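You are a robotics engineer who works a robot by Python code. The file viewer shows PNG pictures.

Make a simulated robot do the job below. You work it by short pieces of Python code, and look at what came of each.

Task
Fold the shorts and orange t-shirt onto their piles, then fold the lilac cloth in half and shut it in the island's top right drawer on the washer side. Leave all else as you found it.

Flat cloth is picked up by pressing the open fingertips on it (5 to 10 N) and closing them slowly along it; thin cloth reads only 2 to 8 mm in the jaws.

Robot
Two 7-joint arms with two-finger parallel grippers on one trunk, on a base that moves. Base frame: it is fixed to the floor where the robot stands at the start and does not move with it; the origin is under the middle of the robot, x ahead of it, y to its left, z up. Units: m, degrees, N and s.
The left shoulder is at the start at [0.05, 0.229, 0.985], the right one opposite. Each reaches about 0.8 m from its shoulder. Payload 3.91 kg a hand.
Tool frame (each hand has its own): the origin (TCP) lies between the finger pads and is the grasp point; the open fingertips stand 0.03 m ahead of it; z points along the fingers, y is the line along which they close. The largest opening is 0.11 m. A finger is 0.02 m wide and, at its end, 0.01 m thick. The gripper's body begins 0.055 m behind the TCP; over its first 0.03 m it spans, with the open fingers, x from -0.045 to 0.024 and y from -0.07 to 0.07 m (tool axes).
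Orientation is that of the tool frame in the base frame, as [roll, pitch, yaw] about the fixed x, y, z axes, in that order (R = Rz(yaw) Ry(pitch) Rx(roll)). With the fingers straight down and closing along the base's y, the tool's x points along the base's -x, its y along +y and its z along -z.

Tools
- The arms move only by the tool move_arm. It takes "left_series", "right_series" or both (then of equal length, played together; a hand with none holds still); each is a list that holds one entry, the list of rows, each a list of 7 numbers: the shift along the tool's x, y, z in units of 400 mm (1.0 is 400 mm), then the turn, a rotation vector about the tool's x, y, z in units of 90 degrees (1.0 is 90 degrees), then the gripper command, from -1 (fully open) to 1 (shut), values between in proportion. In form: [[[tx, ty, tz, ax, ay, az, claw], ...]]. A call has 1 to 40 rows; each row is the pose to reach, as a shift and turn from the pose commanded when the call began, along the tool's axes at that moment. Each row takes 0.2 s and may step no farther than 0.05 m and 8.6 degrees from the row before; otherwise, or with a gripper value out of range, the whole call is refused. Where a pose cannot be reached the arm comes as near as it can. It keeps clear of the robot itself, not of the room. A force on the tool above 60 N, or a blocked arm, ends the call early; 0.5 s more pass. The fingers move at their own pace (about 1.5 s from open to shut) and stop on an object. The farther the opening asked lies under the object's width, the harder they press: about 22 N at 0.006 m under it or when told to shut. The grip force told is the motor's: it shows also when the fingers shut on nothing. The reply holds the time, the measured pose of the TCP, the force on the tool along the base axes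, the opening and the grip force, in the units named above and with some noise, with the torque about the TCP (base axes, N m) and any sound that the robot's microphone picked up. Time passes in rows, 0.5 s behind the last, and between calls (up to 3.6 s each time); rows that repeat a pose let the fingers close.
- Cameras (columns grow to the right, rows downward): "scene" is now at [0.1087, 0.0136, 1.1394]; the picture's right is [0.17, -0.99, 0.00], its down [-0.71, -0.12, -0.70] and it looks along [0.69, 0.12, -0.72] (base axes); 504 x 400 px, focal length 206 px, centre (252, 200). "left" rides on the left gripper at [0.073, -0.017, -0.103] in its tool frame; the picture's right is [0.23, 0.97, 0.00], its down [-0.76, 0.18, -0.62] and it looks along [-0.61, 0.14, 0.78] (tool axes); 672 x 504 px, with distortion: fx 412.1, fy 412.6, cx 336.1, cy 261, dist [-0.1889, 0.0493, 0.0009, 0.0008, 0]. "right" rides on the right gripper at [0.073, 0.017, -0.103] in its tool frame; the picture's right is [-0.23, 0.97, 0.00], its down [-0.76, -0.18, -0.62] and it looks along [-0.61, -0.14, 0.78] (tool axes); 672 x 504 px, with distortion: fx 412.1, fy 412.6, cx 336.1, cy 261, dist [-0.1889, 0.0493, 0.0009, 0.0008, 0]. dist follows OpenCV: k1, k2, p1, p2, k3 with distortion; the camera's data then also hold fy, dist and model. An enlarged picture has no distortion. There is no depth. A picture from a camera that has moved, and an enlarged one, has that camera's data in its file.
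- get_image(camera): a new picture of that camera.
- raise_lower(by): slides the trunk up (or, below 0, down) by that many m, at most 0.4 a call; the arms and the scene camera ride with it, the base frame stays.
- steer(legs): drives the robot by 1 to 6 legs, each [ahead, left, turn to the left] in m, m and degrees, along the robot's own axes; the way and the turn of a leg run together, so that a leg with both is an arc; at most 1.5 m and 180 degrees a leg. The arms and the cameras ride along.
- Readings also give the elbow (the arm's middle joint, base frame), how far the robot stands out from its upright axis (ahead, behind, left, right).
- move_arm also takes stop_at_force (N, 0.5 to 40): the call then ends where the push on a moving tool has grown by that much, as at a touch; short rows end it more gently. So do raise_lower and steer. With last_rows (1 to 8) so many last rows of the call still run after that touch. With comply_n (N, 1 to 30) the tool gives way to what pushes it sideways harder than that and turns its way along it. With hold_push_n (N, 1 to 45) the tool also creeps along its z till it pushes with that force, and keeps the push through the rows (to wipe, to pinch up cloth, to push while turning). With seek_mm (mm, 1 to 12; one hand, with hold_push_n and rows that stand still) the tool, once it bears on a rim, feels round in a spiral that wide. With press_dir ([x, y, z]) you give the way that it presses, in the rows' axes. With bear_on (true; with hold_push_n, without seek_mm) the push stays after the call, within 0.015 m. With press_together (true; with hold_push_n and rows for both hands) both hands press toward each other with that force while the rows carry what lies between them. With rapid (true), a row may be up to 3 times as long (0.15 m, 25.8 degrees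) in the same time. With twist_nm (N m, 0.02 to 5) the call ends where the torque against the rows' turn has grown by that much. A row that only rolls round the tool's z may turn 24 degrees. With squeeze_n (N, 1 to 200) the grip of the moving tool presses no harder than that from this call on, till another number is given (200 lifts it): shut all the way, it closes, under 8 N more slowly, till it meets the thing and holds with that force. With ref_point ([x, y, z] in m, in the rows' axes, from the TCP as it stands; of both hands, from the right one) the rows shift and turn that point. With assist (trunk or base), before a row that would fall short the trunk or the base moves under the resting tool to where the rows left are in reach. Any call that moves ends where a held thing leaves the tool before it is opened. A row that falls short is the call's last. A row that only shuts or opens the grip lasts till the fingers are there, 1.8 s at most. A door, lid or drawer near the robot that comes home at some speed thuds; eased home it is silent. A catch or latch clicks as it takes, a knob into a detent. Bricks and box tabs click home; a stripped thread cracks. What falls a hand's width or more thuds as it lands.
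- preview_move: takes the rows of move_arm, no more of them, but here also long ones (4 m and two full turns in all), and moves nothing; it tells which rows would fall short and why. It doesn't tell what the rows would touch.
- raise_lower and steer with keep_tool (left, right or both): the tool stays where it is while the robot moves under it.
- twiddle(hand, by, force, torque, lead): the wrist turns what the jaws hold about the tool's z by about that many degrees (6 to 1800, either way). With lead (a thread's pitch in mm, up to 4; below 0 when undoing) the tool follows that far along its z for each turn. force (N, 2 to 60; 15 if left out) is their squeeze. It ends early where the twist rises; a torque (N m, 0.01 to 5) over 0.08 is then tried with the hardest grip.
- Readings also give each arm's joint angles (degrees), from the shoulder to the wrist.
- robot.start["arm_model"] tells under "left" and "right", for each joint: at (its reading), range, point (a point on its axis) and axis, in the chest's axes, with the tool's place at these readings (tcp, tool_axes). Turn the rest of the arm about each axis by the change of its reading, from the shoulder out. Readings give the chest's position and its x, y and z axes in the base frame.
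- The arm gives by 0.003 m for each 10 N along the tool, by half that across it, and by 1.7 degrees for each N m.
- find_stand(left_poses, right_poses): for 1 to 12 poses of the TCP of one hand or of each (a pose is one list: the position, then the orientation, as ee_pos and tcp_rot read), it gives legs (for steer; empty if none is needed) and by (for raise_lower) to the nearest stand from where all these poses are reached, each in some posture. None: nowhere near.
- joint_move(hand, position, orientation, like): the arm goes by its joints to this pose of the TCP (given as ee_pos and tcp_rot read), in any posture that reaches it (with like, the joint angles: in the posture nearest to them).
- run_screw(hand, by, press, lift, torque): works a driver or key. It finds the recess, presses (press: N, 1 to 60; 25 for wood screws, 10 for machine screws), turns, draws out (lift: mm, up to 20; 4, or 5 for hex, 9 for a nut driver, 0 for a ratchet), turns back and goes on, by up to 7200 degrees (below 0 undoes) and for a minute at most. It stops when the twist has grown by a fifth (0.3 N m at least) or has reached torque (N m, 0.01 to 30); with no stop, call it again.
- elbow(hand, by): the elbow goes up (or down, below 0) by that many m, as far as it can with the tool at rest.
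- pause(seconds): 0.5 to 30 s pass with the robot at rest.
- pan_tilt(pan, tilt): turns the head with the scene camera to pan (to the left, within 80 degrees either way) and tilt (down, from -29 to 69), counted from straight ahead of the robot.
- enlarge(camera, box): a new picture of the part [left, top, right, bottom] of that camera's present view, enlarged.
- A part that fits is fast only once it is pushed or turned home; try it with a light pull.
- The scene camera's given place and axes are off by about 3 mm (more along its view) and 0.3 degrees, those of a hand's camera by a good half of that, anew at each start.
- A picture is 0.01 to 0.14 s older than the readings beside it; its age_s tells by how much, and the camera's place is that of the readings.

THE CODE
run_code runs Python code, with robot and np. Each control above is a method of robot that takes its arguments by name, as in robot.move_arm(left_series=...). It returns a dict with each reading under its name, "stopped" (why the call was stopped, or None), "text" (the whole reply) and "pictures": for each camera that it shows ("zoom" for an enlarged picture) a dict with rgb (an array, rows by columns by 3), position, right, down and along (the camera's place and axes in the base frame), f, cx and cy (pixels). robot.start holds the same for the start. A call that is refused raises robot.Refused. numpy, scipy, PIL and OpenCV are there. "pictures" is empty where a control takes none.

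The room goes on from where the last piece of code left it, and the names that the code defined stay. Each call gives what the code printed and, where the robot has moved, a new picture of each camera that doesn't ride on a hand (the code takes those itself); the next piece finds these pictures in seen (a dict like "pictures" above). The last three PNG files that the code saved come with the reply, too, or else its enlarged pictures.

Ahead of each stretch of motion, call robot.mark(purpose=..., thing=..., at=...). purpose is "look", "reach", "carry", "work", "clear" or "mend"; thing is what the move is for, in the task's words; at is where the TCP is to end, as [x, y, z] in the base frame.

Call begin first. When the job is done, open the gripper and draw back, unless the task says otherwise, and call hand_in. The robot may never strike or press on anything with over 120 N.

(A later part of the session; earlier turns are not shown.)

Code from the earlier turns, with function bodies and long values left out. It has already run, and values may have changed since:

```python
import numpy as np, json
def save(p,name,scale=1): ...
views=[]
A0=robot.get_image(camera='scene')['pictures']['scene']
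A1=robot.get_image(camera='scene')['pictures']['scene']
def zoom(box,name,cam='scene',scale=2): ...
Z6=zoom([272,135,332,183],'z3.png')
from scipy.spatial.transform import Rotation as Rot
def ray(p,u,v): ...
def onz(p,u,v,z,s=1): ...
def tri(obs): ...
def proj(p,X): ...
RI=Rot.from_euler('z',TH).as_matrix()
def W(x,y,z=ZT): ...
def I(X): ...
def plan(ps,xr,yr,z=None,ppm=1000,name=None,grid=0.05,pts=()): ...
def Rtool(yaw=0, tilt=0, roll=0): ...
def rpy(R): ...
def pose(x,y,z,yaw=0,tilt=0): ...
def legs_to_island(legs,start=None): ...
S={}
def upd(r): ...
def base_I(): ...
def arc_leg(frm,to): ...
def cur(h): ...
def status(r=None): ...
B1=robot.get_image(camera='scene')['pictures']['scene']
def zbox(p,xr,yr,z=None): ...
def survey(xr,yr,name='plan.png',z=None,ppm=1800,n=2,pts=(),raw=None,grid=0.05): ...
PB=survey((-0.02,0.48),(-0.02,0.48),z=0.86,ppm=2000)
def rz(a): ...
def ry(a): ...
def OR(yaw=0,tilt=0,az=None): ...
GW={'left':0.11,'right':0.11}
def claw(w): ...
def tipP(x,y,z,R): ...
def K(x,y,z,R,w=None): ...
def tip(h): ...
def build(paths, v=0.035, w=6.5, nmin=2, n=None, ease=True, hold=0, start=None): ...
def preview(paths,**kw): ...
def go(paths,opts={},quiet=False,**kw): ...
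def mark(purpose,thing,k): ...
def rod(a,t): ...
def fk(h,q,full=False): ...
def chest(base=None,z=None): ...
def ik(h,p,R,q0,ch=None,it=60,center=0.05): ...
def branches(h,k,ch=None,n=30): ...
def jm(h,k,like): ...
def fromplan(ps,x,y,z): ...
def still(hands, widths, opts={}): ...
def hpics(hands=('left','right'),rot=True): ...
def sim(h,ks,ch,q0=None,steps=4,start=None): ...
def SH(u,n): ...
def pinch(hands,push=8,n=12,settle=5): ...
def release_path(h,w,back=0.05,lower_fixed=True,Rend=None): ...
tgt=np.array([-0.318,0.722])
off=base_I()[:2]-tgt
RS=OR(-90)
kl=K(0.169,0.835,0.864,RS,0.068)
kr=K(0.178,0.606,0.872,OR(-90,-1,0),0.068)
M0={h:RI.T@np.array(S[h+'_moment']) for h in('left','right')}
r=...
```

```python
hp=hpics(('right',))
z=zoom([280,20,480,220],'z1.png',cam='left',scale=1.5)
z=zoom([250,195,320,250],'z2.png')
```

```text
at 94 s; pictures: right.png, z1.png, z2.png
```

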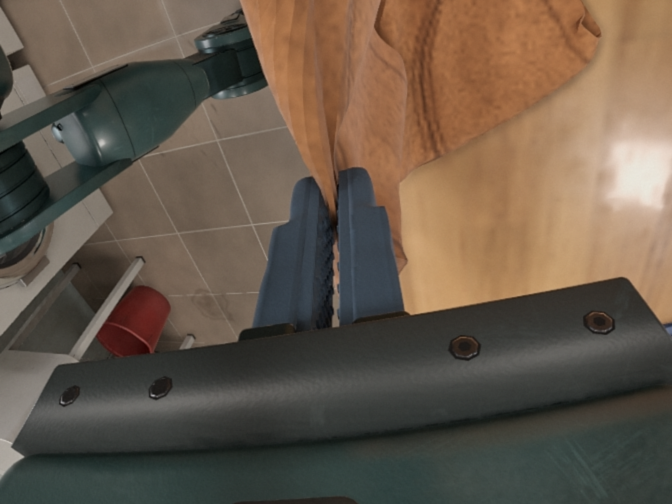

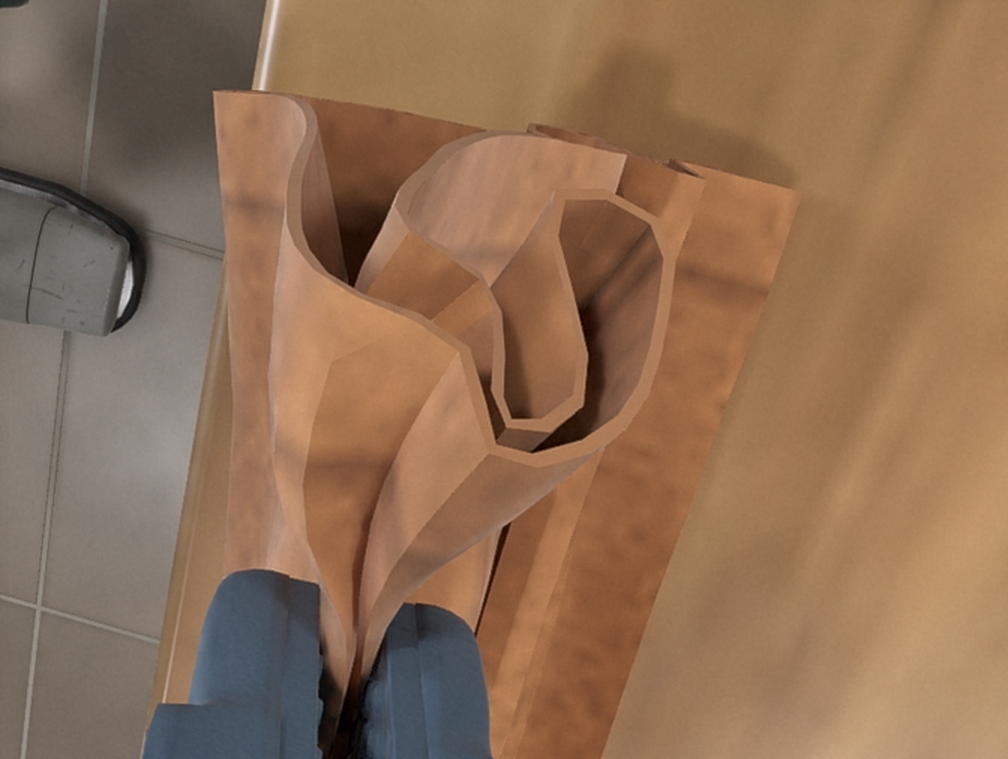

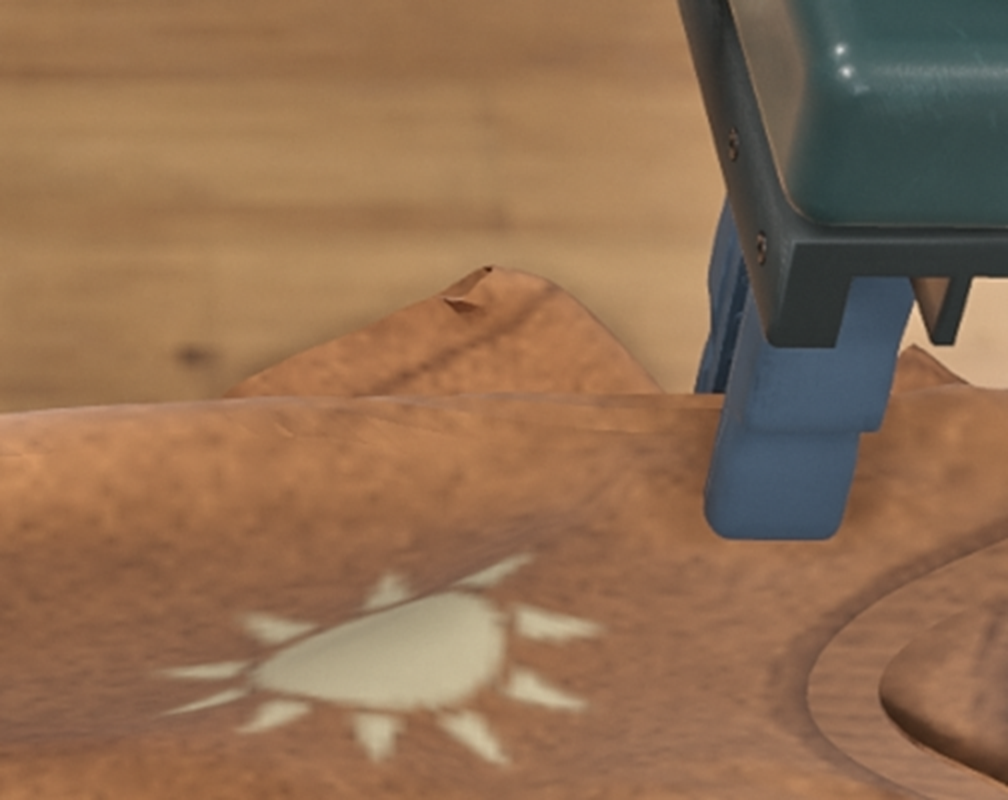

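```python
p={'left':[K(0.075,0.834,0.95,OR(-90,-20,0)),K(0.112,0.834,0.912,OR(-90,-31,0)),K(0.134,0.834,0.874,OR(-90,-38,0))],
   'right':[K(0.085,0.609,0.968,OR(-90,-20,0)),K(0.123,0.609,0.925,OR(-90,-31,0)),K(0.145,0.609,0.884,OR(-90,-38,0))]}
r=preview(p,v=0.016)
if 'every row' in r['text']:
    mark('work','orange t-shirt',p['left'][-1])
    r=go(p,v=0.016)
    hp=hpics()
    z=zoom([175,180,335,280],'z1.png')
```

```text
12 rows; every row is in reach
t 96.4 base [-0.326  0.723  0.2  ] chest z 1.2418 stands [0.66, 0.3, 0.3, 0.3]
left [0.1525 0.8333 0.897 ] z [-0.61  0.   -0.79] x [-0.  1.  0.] F [-0.1  0.   0.5] w 0.0048 gf 21.9 q [70.5, 6.0, -90.5, 35.9, 99.8, -105.7, -59.0] elb [0.02 0.96 1.14]
right [0.1629 0.6083 0.9073] z [-0.62 -0.   -0.79] x [ 0.  1. -0.] F [-0.2  0.3 -0.4] w 0.0046 gf 22.1 q [75.0, 4.1, -102.5, 31.4, -68.9, 104.1, -62.3] elb [0.02 0.49 1.16]
at 96 s; pictures: scene, left.png, right.png, z1.png
```

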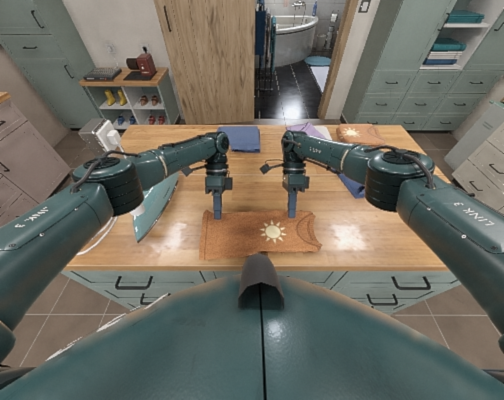

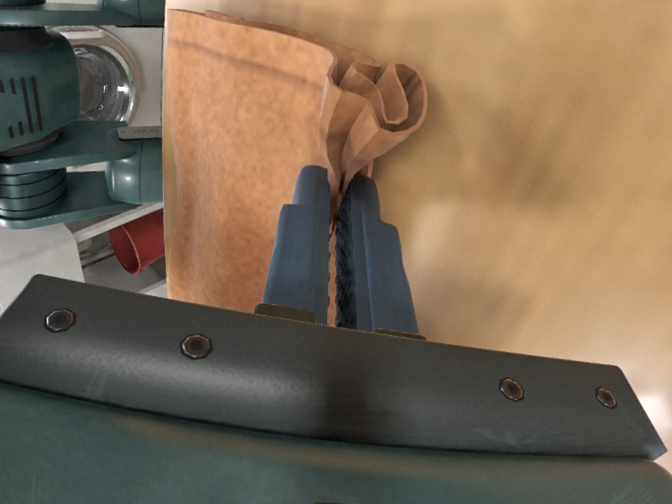

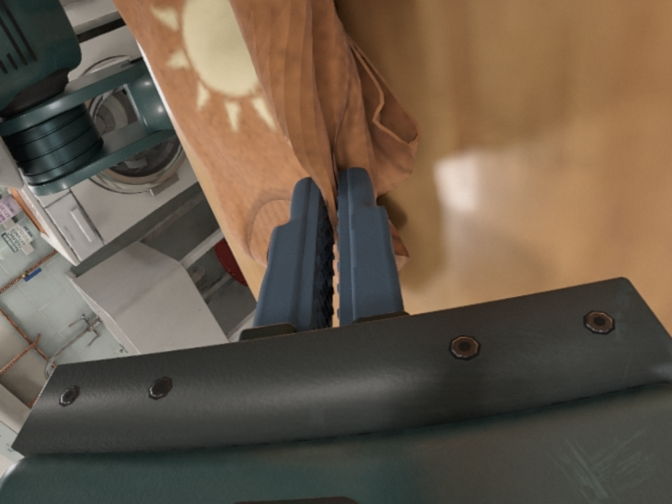

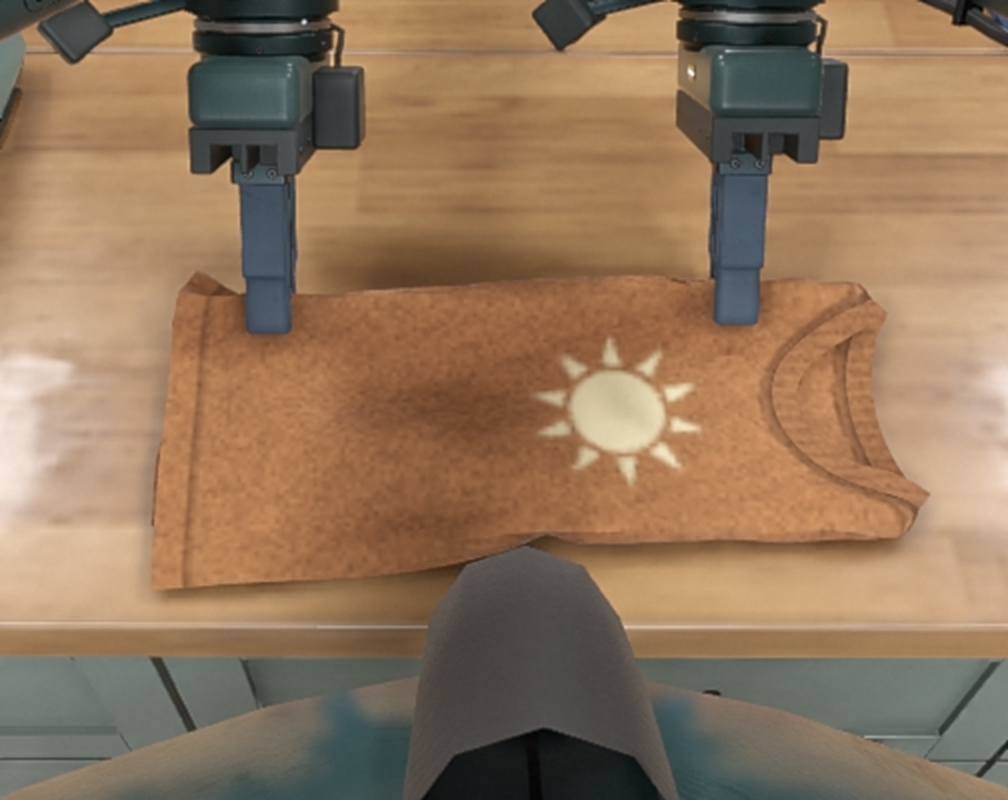

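```python
for h in GW: GW[h]=S[h+'_gripper_width']
p={h:release_path(h,0.028) for h in('left','right')}
p['left'][1]=K(0.158,0.834,0.915,OR(-90,-30,0)); p['right'][1]=K(0.168,0.609,0.925,OR(-90,-30,0))
p['left'].append(K(0.17,0.86,0.98,OR(-80,-10,0))); p['right'].append(K(0.18,0.58,0.985,OR(-80,-10,0)))
r=preview(p,v=0.015)
if 'every row' in r['text']:
    mark('clear','orange t-shirt',p['left'][-1])
    r=go({h:p[h][:1] for h in p},n=3,hold=1,quiet=True)
    r=go({h:p[h][1:] for h in p},v=0.02)
    PT3=survey((-0.02,0.25),(0.48,0.92),z=0.864,ppm=2300)
    hp=hpics()
```

```text
12 rows; every row is in reach
t 99.6 base [-0.326  0.723  0.2  ] chest z 1.2411 stands [0.6, 0.3, 0.42, 0.42]
left [0.1757 0.8603 1.0089] z [-0.18 -0.   -0.98] x [-0.17  0.98  0.03] F [0.3 0.1 0.1] w 0.0275 gf 0.1 q [83.8, 27.9, -88.5, 78.5, 92.9, -93.9, -29.4] elb [0.   1.08 1.21]
right [0.1856 0.5794 1.0146] z [-0.18  0.   -0.98] x [-0.17  0.98  0.03] F [ 0.1 -0.  -0.3] w 0.0282 gf 0.0 q [91.3, 27.3, -99.6, 76.0, -78.8, 88.3, -52.3] elb [0.01 0.37 1.24]
at 100 s; pictures: scene, plan.png, left.png, right.png
```

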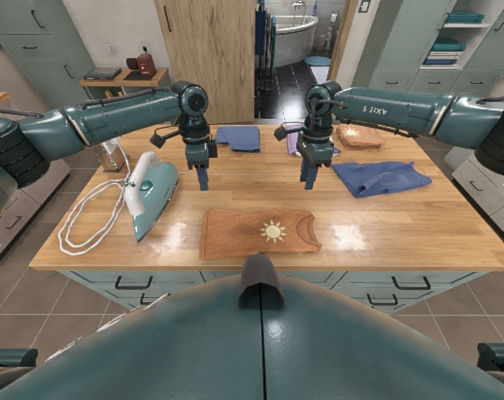

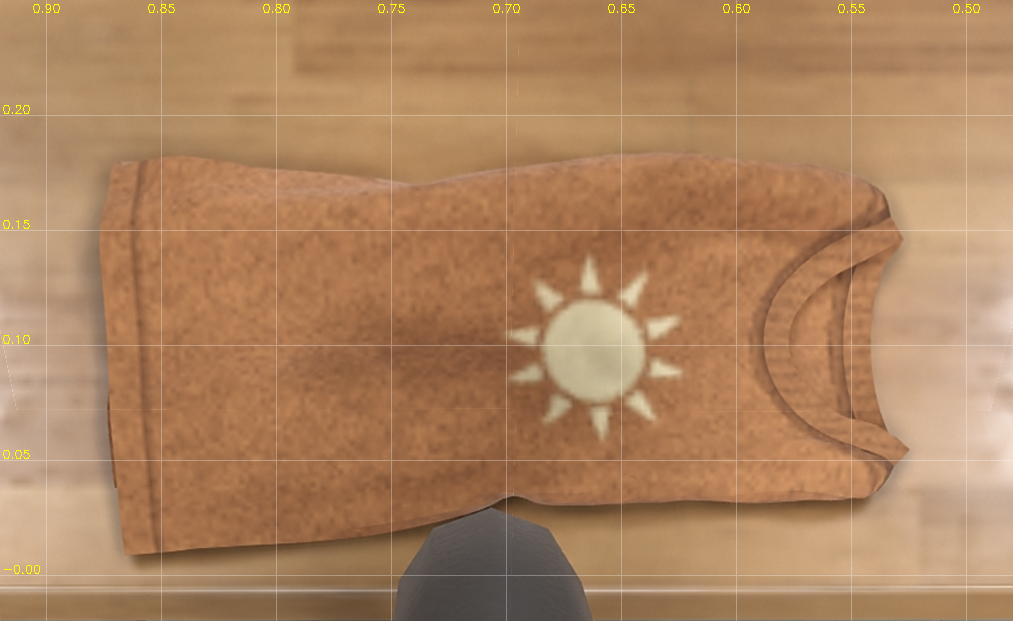

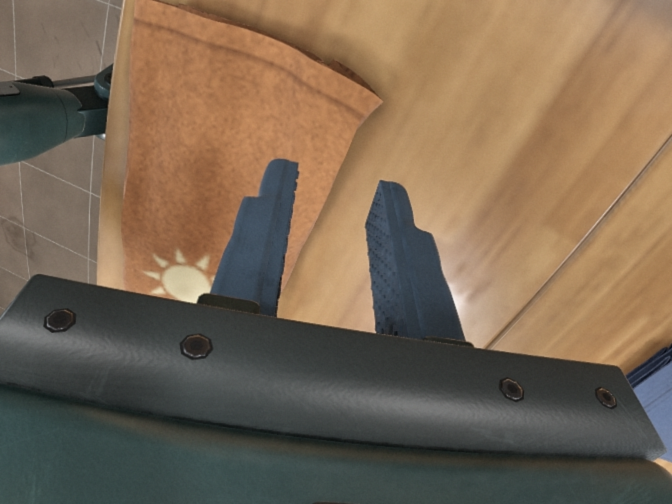

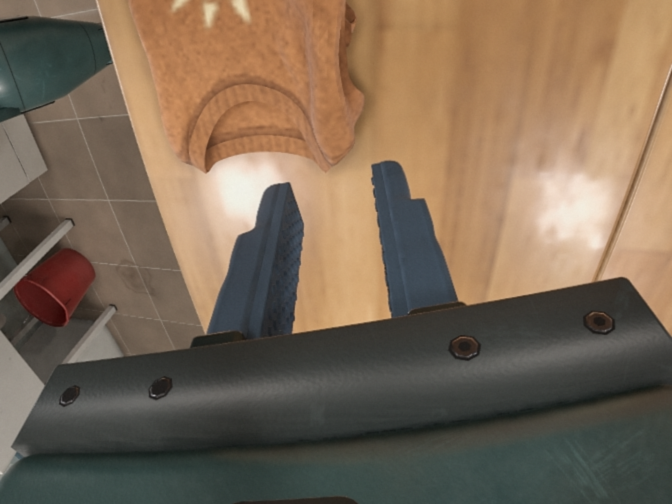

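```python
cs=robot.get_image(camera='scene')['pictures']['scene']
plan([views[2],views[1],A0,A1,B1],(-1.4,2.8),(-1.8,2.0),z=0.0,ppm=230,name='floor.png',grid=0.5)
for n,p_,uv in (('right cab near corner',B1,(800,355)),('right cab',B1,(935,555)),('far cupboard L',B1,(612,268)),('far cupboard R',B1,(870,268)),('door',B1,(400,250))):
    print(n,I(onz(p_,*uv,0.05,2)).round(2))
def PR(fa,phi=0,v=0,side=1):
    # pair attitude. fa: island azimuth from pair centre to this hand (camera outward); v: V-lean; phi: lean of the fingers toward azimuth fa-90*side
    R=OR(fa+180,v)
    ax=RI@np.array([np.cos(np.radians(fa)),np.sin(np.radians(fa)),0])*side
    return Rot.from_rotvec(-np.radians(phi)*ax).as_matrix()@R
print((RI.T@PR(90,40,20,1)).round(2)); print((RI.T@PR(-90,40,20,-1)).round(2))
ch=chest()
kL=K(0.152,0.703,0.862,PR(0,0,15,1)); kR=K(0.052,0.703,0.869,PR(180,0,22,-1))
branches('left',kL,ch,n=15); branches('right',kR,ch,n=15);
```

```text
right cab near corner [ 1.22 -1.17  0.05]
right cab [ 0.28 -1.18  0.05]
far cupboard L [ 1.96 -0.39  0.05]
far cupboard R [ 1.97 -1.92  0.05]
door [2.15 0.91 0.05]
[[ 0.22  0.77  0.6 ]
 [ 0.94 -0.   -0.34]
 [-0.26  0.64 -0.72]]
[[ 0.22 -0.77  0.6 ]
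 [-0.94  0.    0.34]
 [-0.26 -0.64 -0.72]]
left [  67.   -2.  -82.   49.   79.  -91. -129.] elb [0.01 0.92 1.13] margin 21
left [ 75.  -2. -98.  49. -85.  84.  51.] elb [0.02 0.92 1.16] margin 21
right [  80.   16. -114.  115. -133.   77.  -69.] elb [0.02 0.43 1.18] margin 29
right [ 45.  20. -80. 115.  27. -98.  83.] elb [-0.06  0.41  1.03] margin 17
right [   3.   -6.  -38.  115.  163.  103. -148.] elb [-0.24  0.54  0.94] margin 1
at 100 s; pictures: floor.png
```

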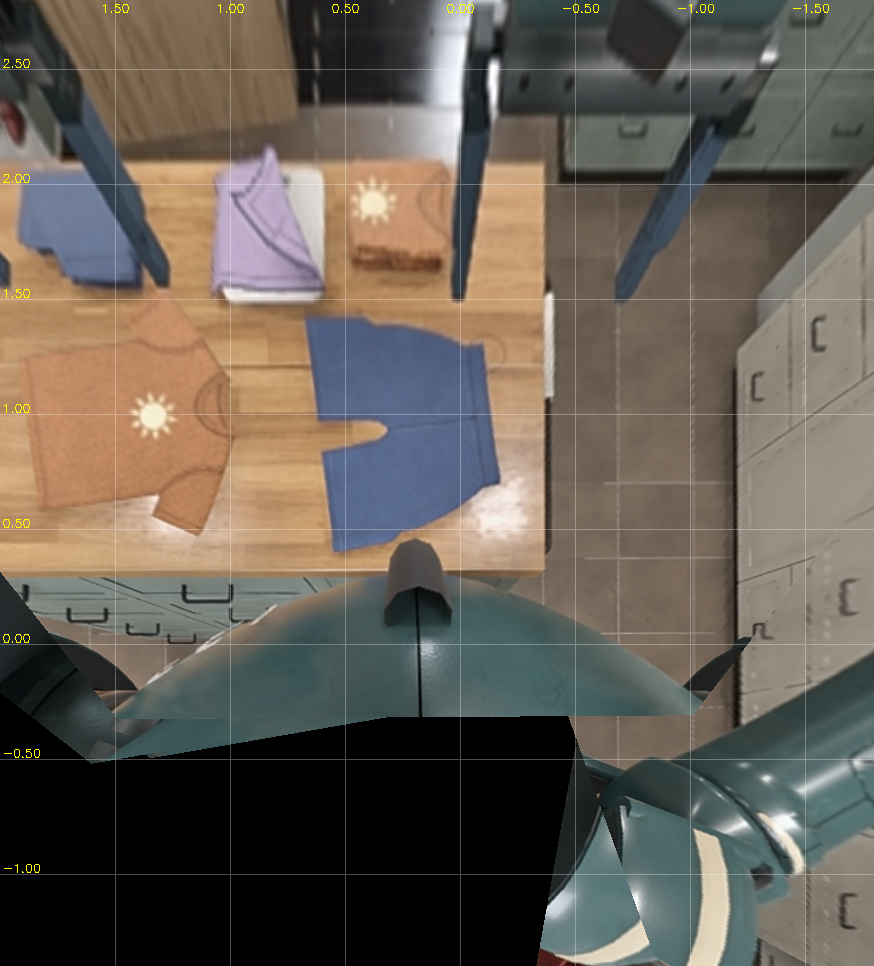

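```python
print('sink corner',I(onz(views[2],945,550,0.9,2)).round(2),I(onz(views[2],695,425,0.9,2)).round(2))
def pair(c,fa,z,phi=0,vl=15,vr=22,sp=0.10,dz=0.007):
    d=np.array([np.cos(np.radians(fa)),np.sin(np.radians(fa))])*sp/2; c=np.array(c)
    return K(*(c+d),z,PR(fa,phi,vl,1)),K(*(c-d),z+dz,PR(fa+180,phi,vr,-1))
def simpair(ps,ch,qs):
    return [sim(h,[p[i] for p in ps],ch,qs[i]) for i,h in enumerate(('left','right'))]
qs=[[67,-2,-82,49,79,-91,-129],[45,20,-80,115,27,-98,83]]
qs=simpair([pair((0.102,0.703),0,0.862),pair((0.10,0.703),0,0.98),pair((0.09,0.71),45,1.08),pair((0.08,0.72),90,1.10)],chest(),qs)
for b in ((1.04,0.50,-135),(1.04,0.42,-150),(1.04,0.35,-165)):
    print(b); ch=chest(base=b,z=1.24)
    c0=chest(); 
    simpair([pair((0.585,0.2),(b[2]+90)/2,1.1),pair((0.585,0.165),0,1.05),pair((0.585,0.24),0,0.98,20),pair((0.585,0.31),0,0.915,42),pair((0.585,0.35),0,0.97,35)],ch,qs)
```

```text
sink corner [-1.07 -0.08  0.9 ] [-1.07 -0.54  0.9 ]
left [0.16  0.703 0.891] err 0.0 q [  68.   -2.  -83.   49.   79.  -91. -129.] elb [0.01 0.92 1.13] mg 21
left [0.158 0.703 1.009] err 0.0 q [  81.    2.  -84.   61.   92.  -98. -121.] elb [0.03 0.95 1.19] mg 17
left [0.131 0.751 1.109] err 0.0 q [ 90.  21. -81.  85. 103. -94. -69.] elb [0.02 1.04 1.24] mg 21
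left [0.08  0.778 1.129] err 0.0 q [ 93.  34. -80. 109. 100. -86. -14.] elb [-0.01  1.11  1.26] mg 29
right [0.041 0.703 0.897] err 0.0 q [ 48.  21. -83. 115.  29. -97.  86.] elb [-0.05  0.4   1.04] mg 18
right [0.039 0.703 1.015] err 0.0 q [ 81.  20. -93. 123.  59. -95. 103.] elb [0.02 0.41 1.2 ] mg 20
right [0.047 0.667 1.115] err 0.0 q [ 94.  39. -84. 128.  82. -80.  46.] elb [-0.02  0.32  1.26] mg 16
right [0.08  0.659 1.135] err 0.0 q [ 88.  39. -75. 112. 100. -83. -16.] elb [-0.02  0.31  1.24] mg 32
(1.04, 0.5, -135)
left [0.638 0.178 1.129] err 0.0 q [ 92.   8. -80.  75.  90. -86.  -1.] elb [0.96 0.07 1.26] mg 29
left [0.643 0.165 1.079] err 0.0 q [ 88.  10. -82.  79.  80. -83.  24.] elb [0.97 0.06 1.23] mg 32
left [0.643 0.25  1.007] err 0.0 q [ 85.  -5. -95.  84.  60. -88.  43.] elb [0.92 0.12 1.21] mg 18
left [0.643 0.329 0.937] err 0.0286 q [  64.  -22.  -99.   69.   28. -105.   43.] elb [0.9  0.22 1.11] mg 1
left [0.643 0.367 0.994] err 0.0642 q [  72.  -22.  -95.   74.   40. -108.   46.] elb [0.88 0.21 1.15] mg 1
right [0.528 0.223 1.135] err 0.0 q [  88.   30.  -72.   64.  103. -100.  -76.] elb [0.55 0.53 1.24] mg 15
right [0.524 0.165 1.085] err 0.0 q [  87.    6.  -67.   24.   88. -107. -115.] elb [0.61 0.42 1.23] mg 8
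right [0.524 0.25  1.013] err 0.0 q [  66.   40.  -61.   76.   96.  -84. -109.] elb [0.55 0.59 1.15] mg 31
right [0.524 0.329 0.943] err 0.0 q [  30.   52.  -34.   90.   98.  -67. -131.] elb [0.59 0.71 1.08] mg 41
right [0.524 0.366 1.   ] err 0.0 q [  33.   59.  -32.   98.  100.  -76. -121.] elb [0.58 0.74 1.11] mg 39
(1.04, 0.42, -150)
left [0.635 0.171 1.129] err 0.0 q [ 94.  23. -81.  95.  91. -85.  12.] elb [ 0.91 -0.04  1.26] mg 30
left [0.643 0.165 1.079] err 0.0 q [ 90.  23. -86. 100.  80. -84.  47.] elb [ 0.91 -0.04  1.24] mg 31
left [0.643 0.25  1.007] err 0.0 q [  89.    1. -100.   96.   66.  -92.   64.] elb [0.84 0.05 1.23] mg 23
left [0.643 0.329 0.937] err 0.0155 q [  71.  -22. -105.   71.   45. -110.   61.] elb [0.82 0.18 1.14] mg 1
left [0.643 0.367 0.994] err 0.0499 q [  79.  -22. -100.   75.   55. -110.   64.] elb [0.81 0.18 1.18] mg 1
right [0.532 0.231 1.135] err 0.0 q [ 89.  23. -73.  67. 104. -99. -73.] elb [0.58 0.54 1.24] mg 16
right [0.524 0.165 1.085] err 0.0 q [  88.   -5.  -68.   21.   88. -108. -121.] elb [0.64 0.4  1.24] mg 7
right [0.524 0.25  1.013] err 0.0 q [  69.   29.  -65.   72.   96.  -88. -116.] elb [0.59 0.58 1.15] mg 27
right [0.524 0.329 0.943] err 0.0 q [  40.   42.  -43.   83.   98.  -75. -138.] elb [0.64 0.68 1.07] mg 34
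right [0.524 0.366 1.   ] err 0.0 q [  46.   50.  -44.   91.  100.  -83. -129.] elb [0.63 0.71 1.1 ] mg 32
(1.04, 0.35, -165)
left [0.631 0.165 1.129] err 0.0 q [ 94.  35. -82. 109.  91. -85.  22.] elb [ 0.84 -0.11  1.26] mg 30
left [0.643 0.165 1.079] err 0.0 q [ 92.  33. -88. 115.  79. -86.  67.] elb [ 0.83 -0.1   1.25] mg 29
left [0.643 0.25  1.007] err 0.0 q [  93.    5. -103.  102.   72.  -94.   81.] elb [0.75 0.03 1.25] mg 21
left [0.643 0.329 0.937] err 0.0 q [  76.  -22. -109.   71.   59. -111.   75.] elb [0.76 0.17 1.16] mg 1
left [0.643 0.367 0.994] err 0.0239 q [  84.  -22. -103.   73.   67. -110.   76.] elb [0.75 0.17 1.21] mg 1
right [0.536 0.237 1.135] err 0.0 q [ 89.  14. -74.  65. 104. -98. -74.] elb [0.62 0.54 1.24] mg 17
right [0.524 0.165 1.085] err 0.0147 q [  88.  -15.  -66.   20.   83. -110. -127.] elb [0.67 0.39 1.24] mg 5
right [0.524 0.25  1.013] err 0.0 q [  72.   16.  -68.   62.   96.  -92. -125.] elb [0.63 0.55 1.15] mg 23
right [0.524 0.329 0.943] err 0.0 q [  50.   30.  -50.   71.   98.  -83. -147.] elb [0.68 0.64 1.07] mg 25
right [0.524 0.366 1.   ] err 0.0 q [  57.   37.  -53.   79.  101.  -90. -138.] elb [0.67 0.67 1.11] mg 25
at 100 s; pictures: none, as the robot has not moved
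```

```python
kL,kR=pair((0.103,0.703),0,0.96)
q,e,el,mg=ik('right',kR[0],kR[1],[81,20,-93,123,59,-95,103]); print(q,e,mg)
mark('reach','orange t-shirt',kR)
try:
    r=jm('right',kR,q); status(r)
    kL2,kR2=pair((0.103,0.703),0,0.90)
    p={'left':[K(0.19,0.79,0.98,OR(-130,0)),(kL[0],kL[1],0.08),(kL2[0],kL2[1],0.08)],'right':[(kR[0],kR[1],0.05),(kR[0],kR[1],0.08),(kR2[0],kR2[1],0.08)]}
    preview(p)
except robot.Refused as ex: print('refused',ex)
```

```text
[ 80.6314  20.2488 -95.8878 122.1519  56.2501 -92.0327 103.0554] 3.198942505263192e-16 21.848111160849427
t 104.0 base [-0.326  0.723  0.2  ] chest z 1.2425 stands [0.59, 0.3, 0.42, 0.37]
left [0.1758 0.8597 1.009 ] z [-0.18 -0.   -0.98] x [-0.17  0.99  0.03] F [ 0.1  0.4 -0.2] w 0.0275 gf 0.0 q [83.6, 27.8, -88.6, 78.5, 92.7, -93.7, -29.3] elb [0.   1.08 1.21]
right [0.0415 0.7035 0.9953] z [ 0.37 -0.   -0.93] x [-0.93 -0.   -0.37] F [ 0.4 -0.4 -0.1] w 0.0282 gf 0.1 q [77.8, 20.2, -93.6, 121.8, 54.6, -94.1, 101.2] elb [0.01 0.41 1.18]
21 rows; every row is in reach
at 104 s; pictures: scene
```

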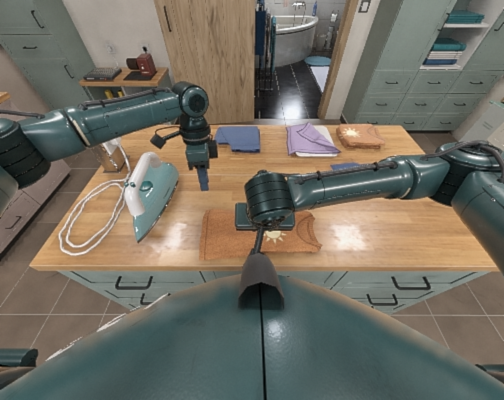

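```python
kL,kR=pair((0.102,0.706),0,0.96); kL2,kR2=pair((0.102,0.706),0,0.895)
p={'left':[K(0.19,0.79,0.98,OR(-130,0)),(kL[0],kL[1],0.08),(kL2[0],kL2[1],0.08)],'right':[(kR[0],kR[1],0.05),(kR[0],kR[1],0.08),(kR2[0],kR2[1],0.08)]}
mark('reach','orange t-shirt',kL2)
r=go(p)
hp=hpics()
print(tip('left'),tip('right'))
```

```text
t 108.7 base [-0.326  0.723  0.2  ] chest z 1.2419 stands [0.61, 0.3, 0.3, 0.37]
left [0.1593 0.706  0.9239] z [-0.26  0.   -0.97] x [ 0.97  0.01 -0.26] F [-0.2  0.2  0.2] w 0.0794 gf 0.1 q [74.8, 0.4, -90.6, 53.9, 90.3, -89.6, -126.3] elb [0.02 0.93 1.16]
right [0.0409 0.7055 0.9287] z [ 0.37 -0.   -0.93] x [-0.93  0.   -0.37] F [ 0.2 -0.5  0.1] w 0.0801 gf 0.0 q [71.9, 19.4, -100.4, 117.1, 45.6, -88.0, 102.4] elb [0.01 0.41 1.15]
[0.1514 0.706  0.8949] [0.0522 0.7055 0.9009]
at 109 s; pictures: scene, left.png, right.png
```

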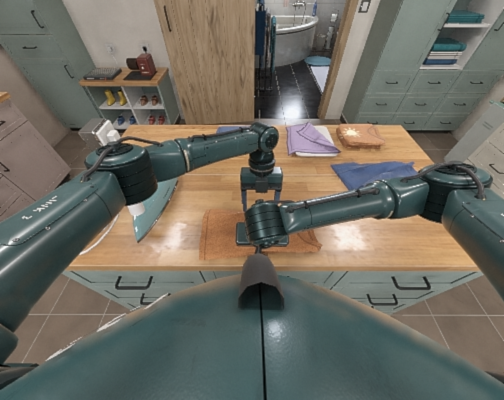

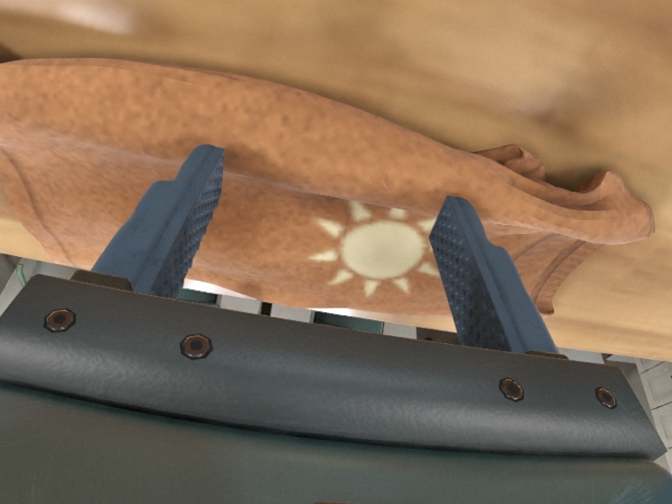

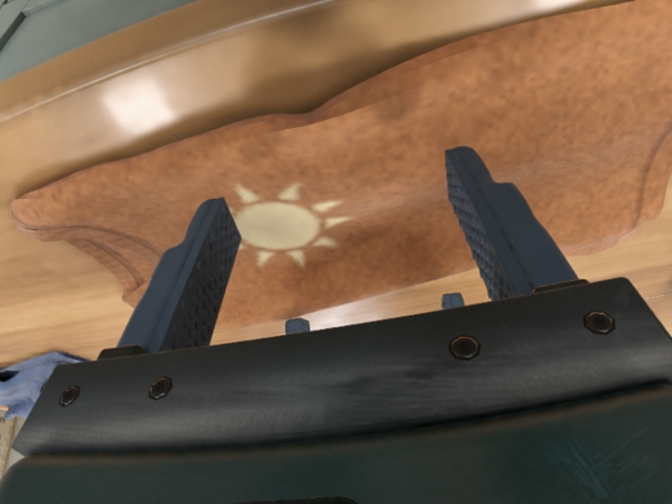

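```python
kL,kR=pair((0.100,0.706),0,0.871,sp=0.094)
mark('work','orange t-shirt',kL)
r=go({'left':[kL],'right':[kR]},v=0.015,quiet=True,hold=1)
M0={h:RI.T@np.array(S[h+'_moment']) for h in('left','right')}
r=still(('left','right'),[0.08]*7,dict(hold_push_n=9)); status(r)
for h in M0: print(h,RI.T@np.array(S[h+'_moment'])-M0[h],tip(h))
```

```text
t 111.4 base [-0.326  0.723  0.2  ] chest z 1.242 stands [0.61, 0.3, 0.3, 0.37]
left [0.1522 0.7059 0.8903] z [-0.25 -0.   -0.97] x [ 0.97 -0.   -0.25] F [2.1 1.4 8.3] w 0.0792 gf 0.0 q [71.4, 0.3, -91.5, 53.3, 87.7, -86.2, -127.0] elb [0.02 0.93 1.14]
right [0.0458 0.7065 0.8974] z [ 0.38  0.   -0.93] x [-0.93 -0.   -0.38] F [-1.8 -2.3 10.3] w 0.0803 gf 0.0 q [68.8, 19.0, -102.6, 113.0, 41.6, -84.6, 101.1] elb [0.   0.41 1.13]
left [-0.1699  0.0305  0.04  ] [0.1447 0.7058 0.8613]
right [-0.1595  0.0587 -0.02  ] [0.0571 0.7065 0.8696]
at 111 s; pictures: scene
```

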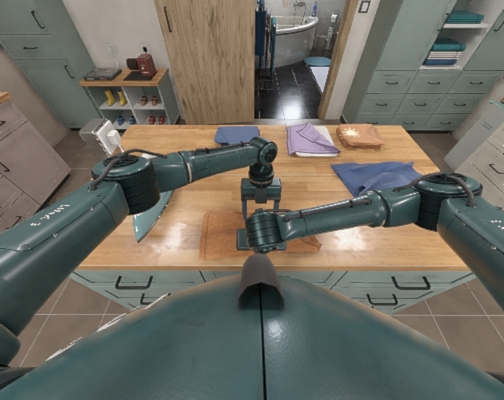

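```python
r=pinch(('left','right'),push=9,n=8,settle=0); status(r)
hp=hpics()
print(tip('left'),tip('right'))
```

```text
t 115.4 base [-0.326  0.723  0.2  ] chest z 1.2419 stands [0.61, 0.3, 0.3, 0.37]
left [0.1518 0.7053 0.8901] z [-0.26 -0.01 -0.97] x [ 0.97 -0.   -0.26] F [ 0.5 -0.4  8.6] w 0.0084 gf 21.8 q [71.1, 0.2, -91.1, 53.1, 87.8, -86.3, -127.3] elb [0.02 0.93 1.14]
right [0.0467 0.7071 0.8978] z [ 0.38 -0.   -0.92] x [-0.92 -0.   -0.38] F [ 0.1 -0.7  9.5] w 0.0077 gf 16.3 q [68.6, 18.8, -102.4, 112.9, 41.2, -84.9, 101.1] elb [0.   0.41 1.13]
[0.1441 0.705  0.8611] [0.0582 0.707  0.8701]
at 115 s; pictures: scene, left.png, right.png
```

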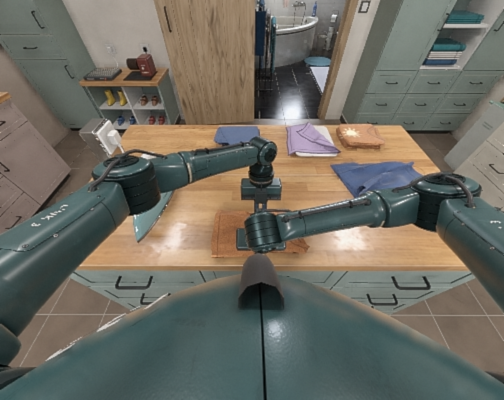

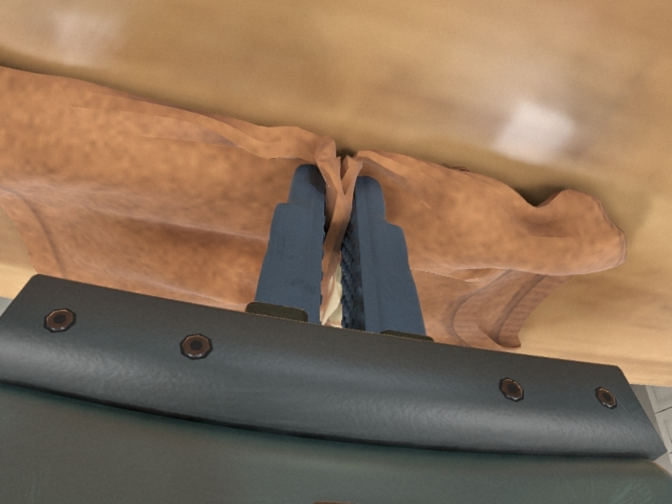

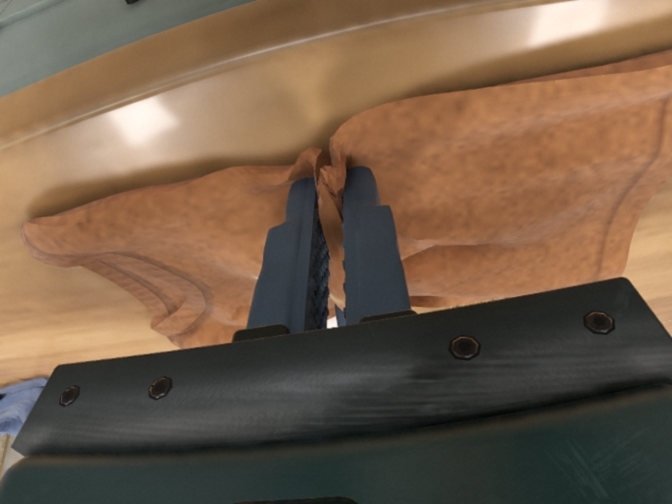

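```python
SP=0.089
def PP(lst): return {'left':[a[0] for a in lst],'right':[a[1] for a in lst]}
p=PP([pair((0.101,0.706),0,0.94,sp=SP,dz=0.008),pair((0.10,0.706),5,1.02,sp=SP,dz=0.008),pair((0.10,0.712),45,1.08,sp=SP,dz=0.008),pair((0.10,0.72),90,1.11,sp=SP,dz=0.008)])
r=preview(p,v=0.025,w=6)
if 'every row' in r['text']:
    mark('carry','orange t-shirt',p['left'][-1])
    r=go(p,v=0.025,w=6)
    hp=hpics()
    z=zoom([190,120,320,250],'z1.png')
```

```text
24 rows; every row is in reach
t 120.6 base [-0.326  0.723  0.2  ] chest z 1.2444 stands [0.49, 0.3, 0.43, 0.46]
left [0.1004 0.772  1.1349] z [-0.   -0.26 -0.97] x [ 0.01  0.97 -0.26] F [ 0.7  0.4 -0.2] w 0.0077 gf 20.7 q [90.1, 30.8, -76.5, 104.0, 97.6, -88.9, -16.4] elb [-0.    1.09  1.25]
right [0.1022 0.6632 1.1405] z [-0.01  0.38 -0.93] x [-0.01 -0.93 -0.38] F [ 0.3 -0.3 -0.5] w 0.0073 gf 15.3 q [86.4, 35.9, -72.1, 105.8, 99.6, -85.3, -19.3] elb [-0.01  0.33  1.23]
at 121 s; pictures: scene, left.png, right.png, z1.png
```

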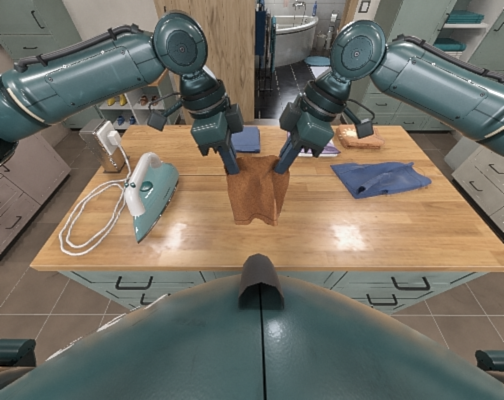

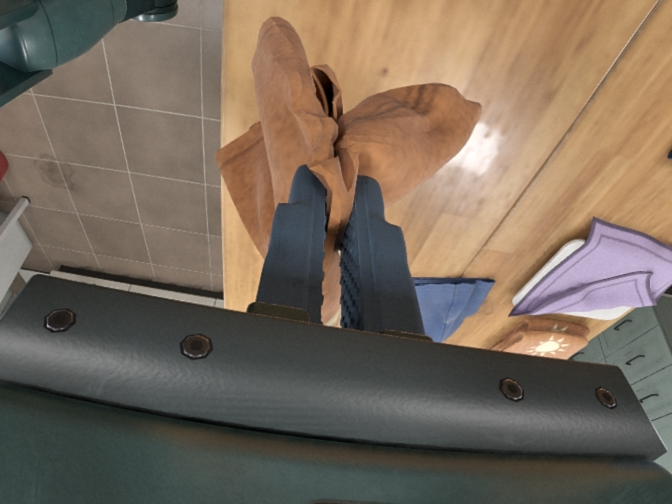

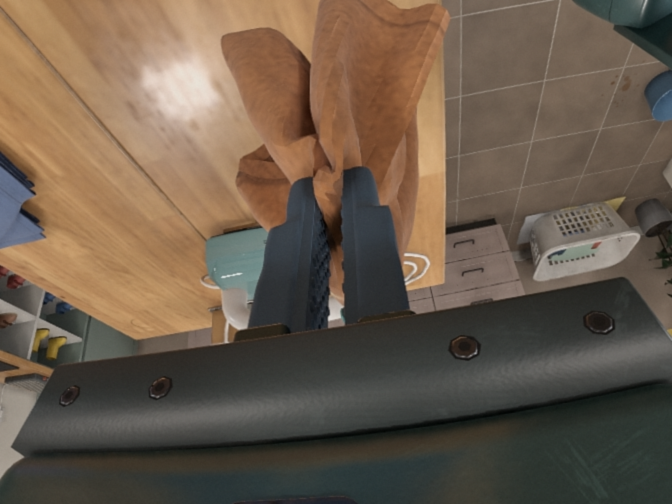

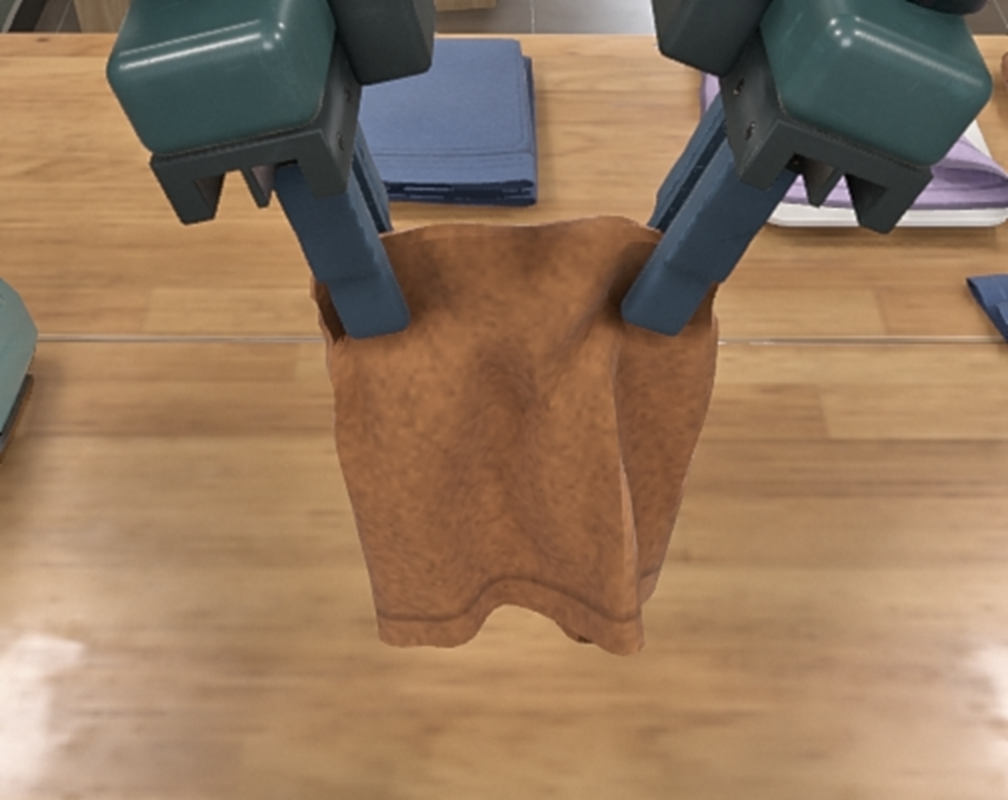

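```python
def route(pts):
    b=base_I(); 
    while pts[0][2]-b[2]>180: b[2]+=360
    while pts[0][2]-b[2]<-180: b[2]-=360
    legs=[]
    for q in pts: legs.append(arc_leg(b,q)); b=np.array(q,float)
    return legs
legs=route([(-0.52,0.0,0),(0.0,-0.56,90),(0.70,-0.56,90),(1.25,0.0,180)]); print(np.round(legs,3))
mark('carry','orange t-shirt',W(0.82,0.0,1.13))
r=upd(robot.steer(legs=legs)); status(r)
```

```text
[[-0.195 -0.723 -0.2  ]
 [-0.031 -0.848 90.   ]
 [ 0.    -0.7    0.   ]
 [ 0.008 -0.872 90.   ]]
t 149.3 base [   1.197    0.013 -175.3  ] chest z 1.2442 stands [0.49, 0.3, 0.43, 0.46]
left [ 0.7755 -0.0739  1.1349] z [-0.02  0.25 -0.97] x [ 0.08 -0.96 -0.26] F [-0.5 -0.2 -0.2] w 0.0075 gf 19.6 q [90.1, 30.8, -76.5, 104.1, 97.6, -88.9, -16.1] elb [ 0.9  -0.39  1.25]
right [0.7641 0.0341 1.1407] z [ 0.04 -0.37 -0.93] x [-0.07  0.92 -0.38] F [-0.6  0.3 -0.7] w 0.0066 gf 14.2 q [86.4, 35.9, -72.2, 105.8, 99.5, -85.3, -19.2] elb [0.85 0.38 1.23]
at 149 s; pictures: scene
```

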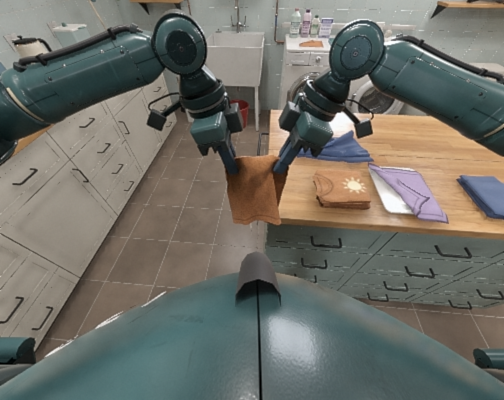

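```python
C1=robot.get_image(camera='scene')['pictures']['scene']
zc=zoom([300,150,400,230],'z1.png')
PF=survey((0.40,0.75),(-0.02,0.62),z=0.857,ppm=1600)
print(I(onz(C1,269,221,0.857)))
```

```text
[0.7257 0.023  0.857 ]
at 150 s; pictures: z1.png, plan.png
```

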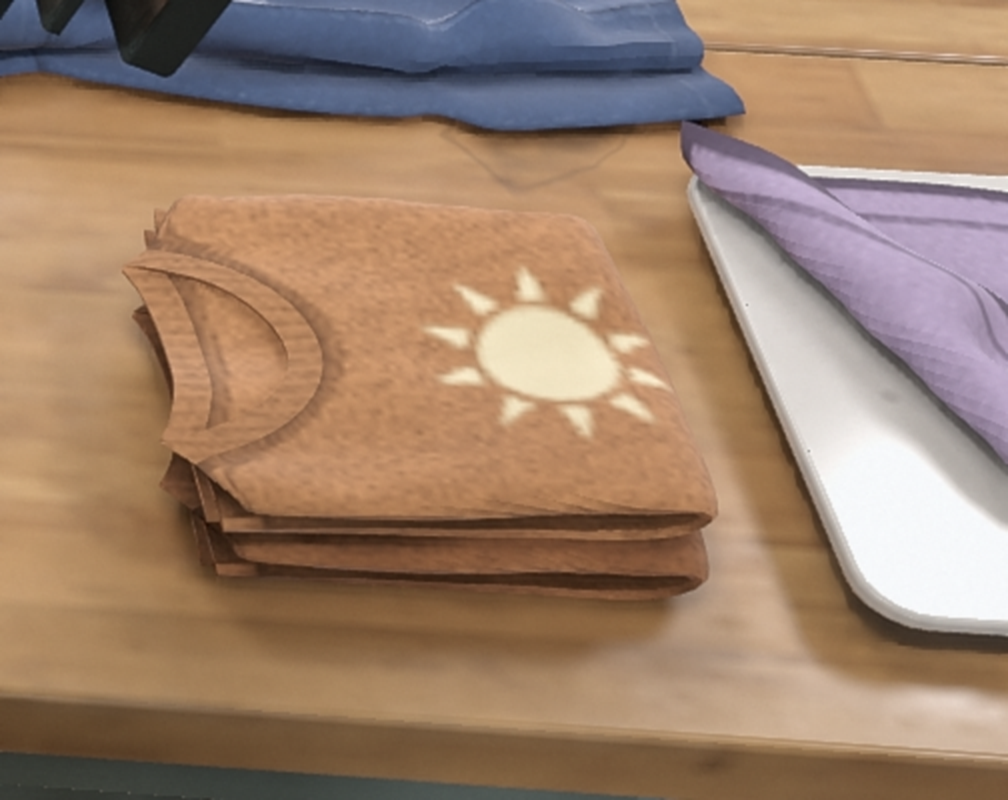

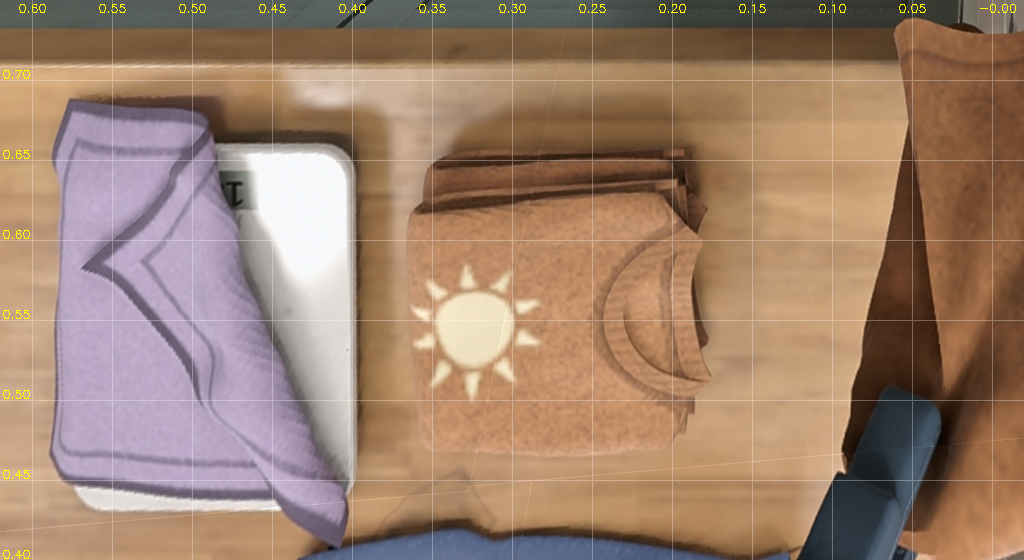

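```python
for n,a,b in (('sun',(365,326),(548,353)),('neck bottom',(612,337),(322,355)),('collar tip near',(815,450),(123,270)),('collar tip far',(788,302),(160,440))):
    X,e=tri([(Z6,*a,2),(zc,*b,2)]); print(n,I(X),np.round(e,4))
print('stain',I(tri([(zc,513,190,2),fromplan(PB,0.449,0.322,0.86)])[0]))
for uv in ((185,197),(580,217),(716,512),(250,515)): print(I(onz(zc,*uv,0.895,2)))
```

```text
sun [0.5818 0.2965 0.8931] [0.0055 0.0055]
neck bottom [0.5881 0.221  0.8926] [0.0058 0.0058]
collar tip near [0.543  0.1612 0.8847] [0.0059 0.0059]
collar tip far [0.627  0.1642 0.8883] [0.0058 0.0058]
stain [0.456  0.3267 0.8563]
[0.5149 0.1896 0.895 ]
[0.5135 0.3284 0.895 ]
[0.6494 0.338  0.895 ]
[0.6632 0.1923 0.895 ]
at 150 s; pictures: none, as the robot has not moved
```

```python
def score(ps,ch,qs,hands=('left','right')):
    we=0;mm=99
    for i,h in enumerate(hands):
        q=np.array(qs[i],float)
        for p in ps:
            q,e,el,mg=ik(h,p[i][0],p[i][1],q,ch,it=30); we=max(we,e); mm=min(mm,mg,q[3]-15)
    return we,mm
qs=[S['left_joint angles'],S['right_joint angles']]
def lay(c=0.585,y0=0.16,y1=0.30,zt=0.893,ph=40):
    kw=dict(sp=SP,dz=0.008)
    return [pair((c,y0),0,zt+0.15,0,**kw),pair((c,y0+0.4*(y1-y0)),0,zt+0.112,ph*0.35,**kw),pair((c,y0+0.75*(y1-y0)),0,zt+0.065,ph*0.75,**kw),pair((c,y1),0,zt+0.02,ph,**kw)]
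res=[]
for bx in (1.035,):
 for by in (0.42,0.48,0.54,0.6):
  for hd in (-165,-150,-135,-120):
   for cz in (1.24,):
    ps=[pair((0.585,0.2),(hd+90)/2,1.1,sp=SP)]+lay()+[pair((0.585,0.335),0,0.96,32,sp=SP)]
    res.append((score(ps,chest((bx,by,hd),cz),qs),bx,by,hd,cz))
for r_ in sorted(res,key=lambda r:(round(r[0][0],3),-r[0][1])): print(np.round(r_[0],3),r_[1:])
```

```text
[0.    1.038] (1.035, 0.42, -150, 1.24)
[0.028 5.639] (1.035, 0.54, -135, 1.24)
[0.043 5.712] (1.035, 0.48, -150, 1.24)
[0.056 1.   ] (1.035, 0.48, -135, 1.24)
[0.059 1.   ] (1.035, 0.6, -120, 1.24)
[0.082 3.261] (1.035, 0.6, -135, 1.24)
[ 0.094 -7.025] (1.035, 0.54, -150, 1.24)
[0.099 5.189] (1.035, 0.42, -165, 1.24)
[0.145 1.   ] (1.035, 0.54, -120, 1.24)
[0.174 1.   ] (1.035, 0.42, -135, 1.24)
[0.18  3.409] (1.035, 0.48, -165, 1.24)
[0.234 1.   ] (1.035, 0.48, -120, 1.24)
[  0.267 -12.   ] (1.035, 0.54, -165, 1.24)
[0.319 1.   ] (1.035, 0.42, -120, 1.24)
[  1.142 -12.   ] (1.035, 0.6, -165, 1.24)
[  1.272 -12.   ] (1.035, 0.6, -150, 1.24)
at 150 s; pictures: none, as the robot has not moved
```

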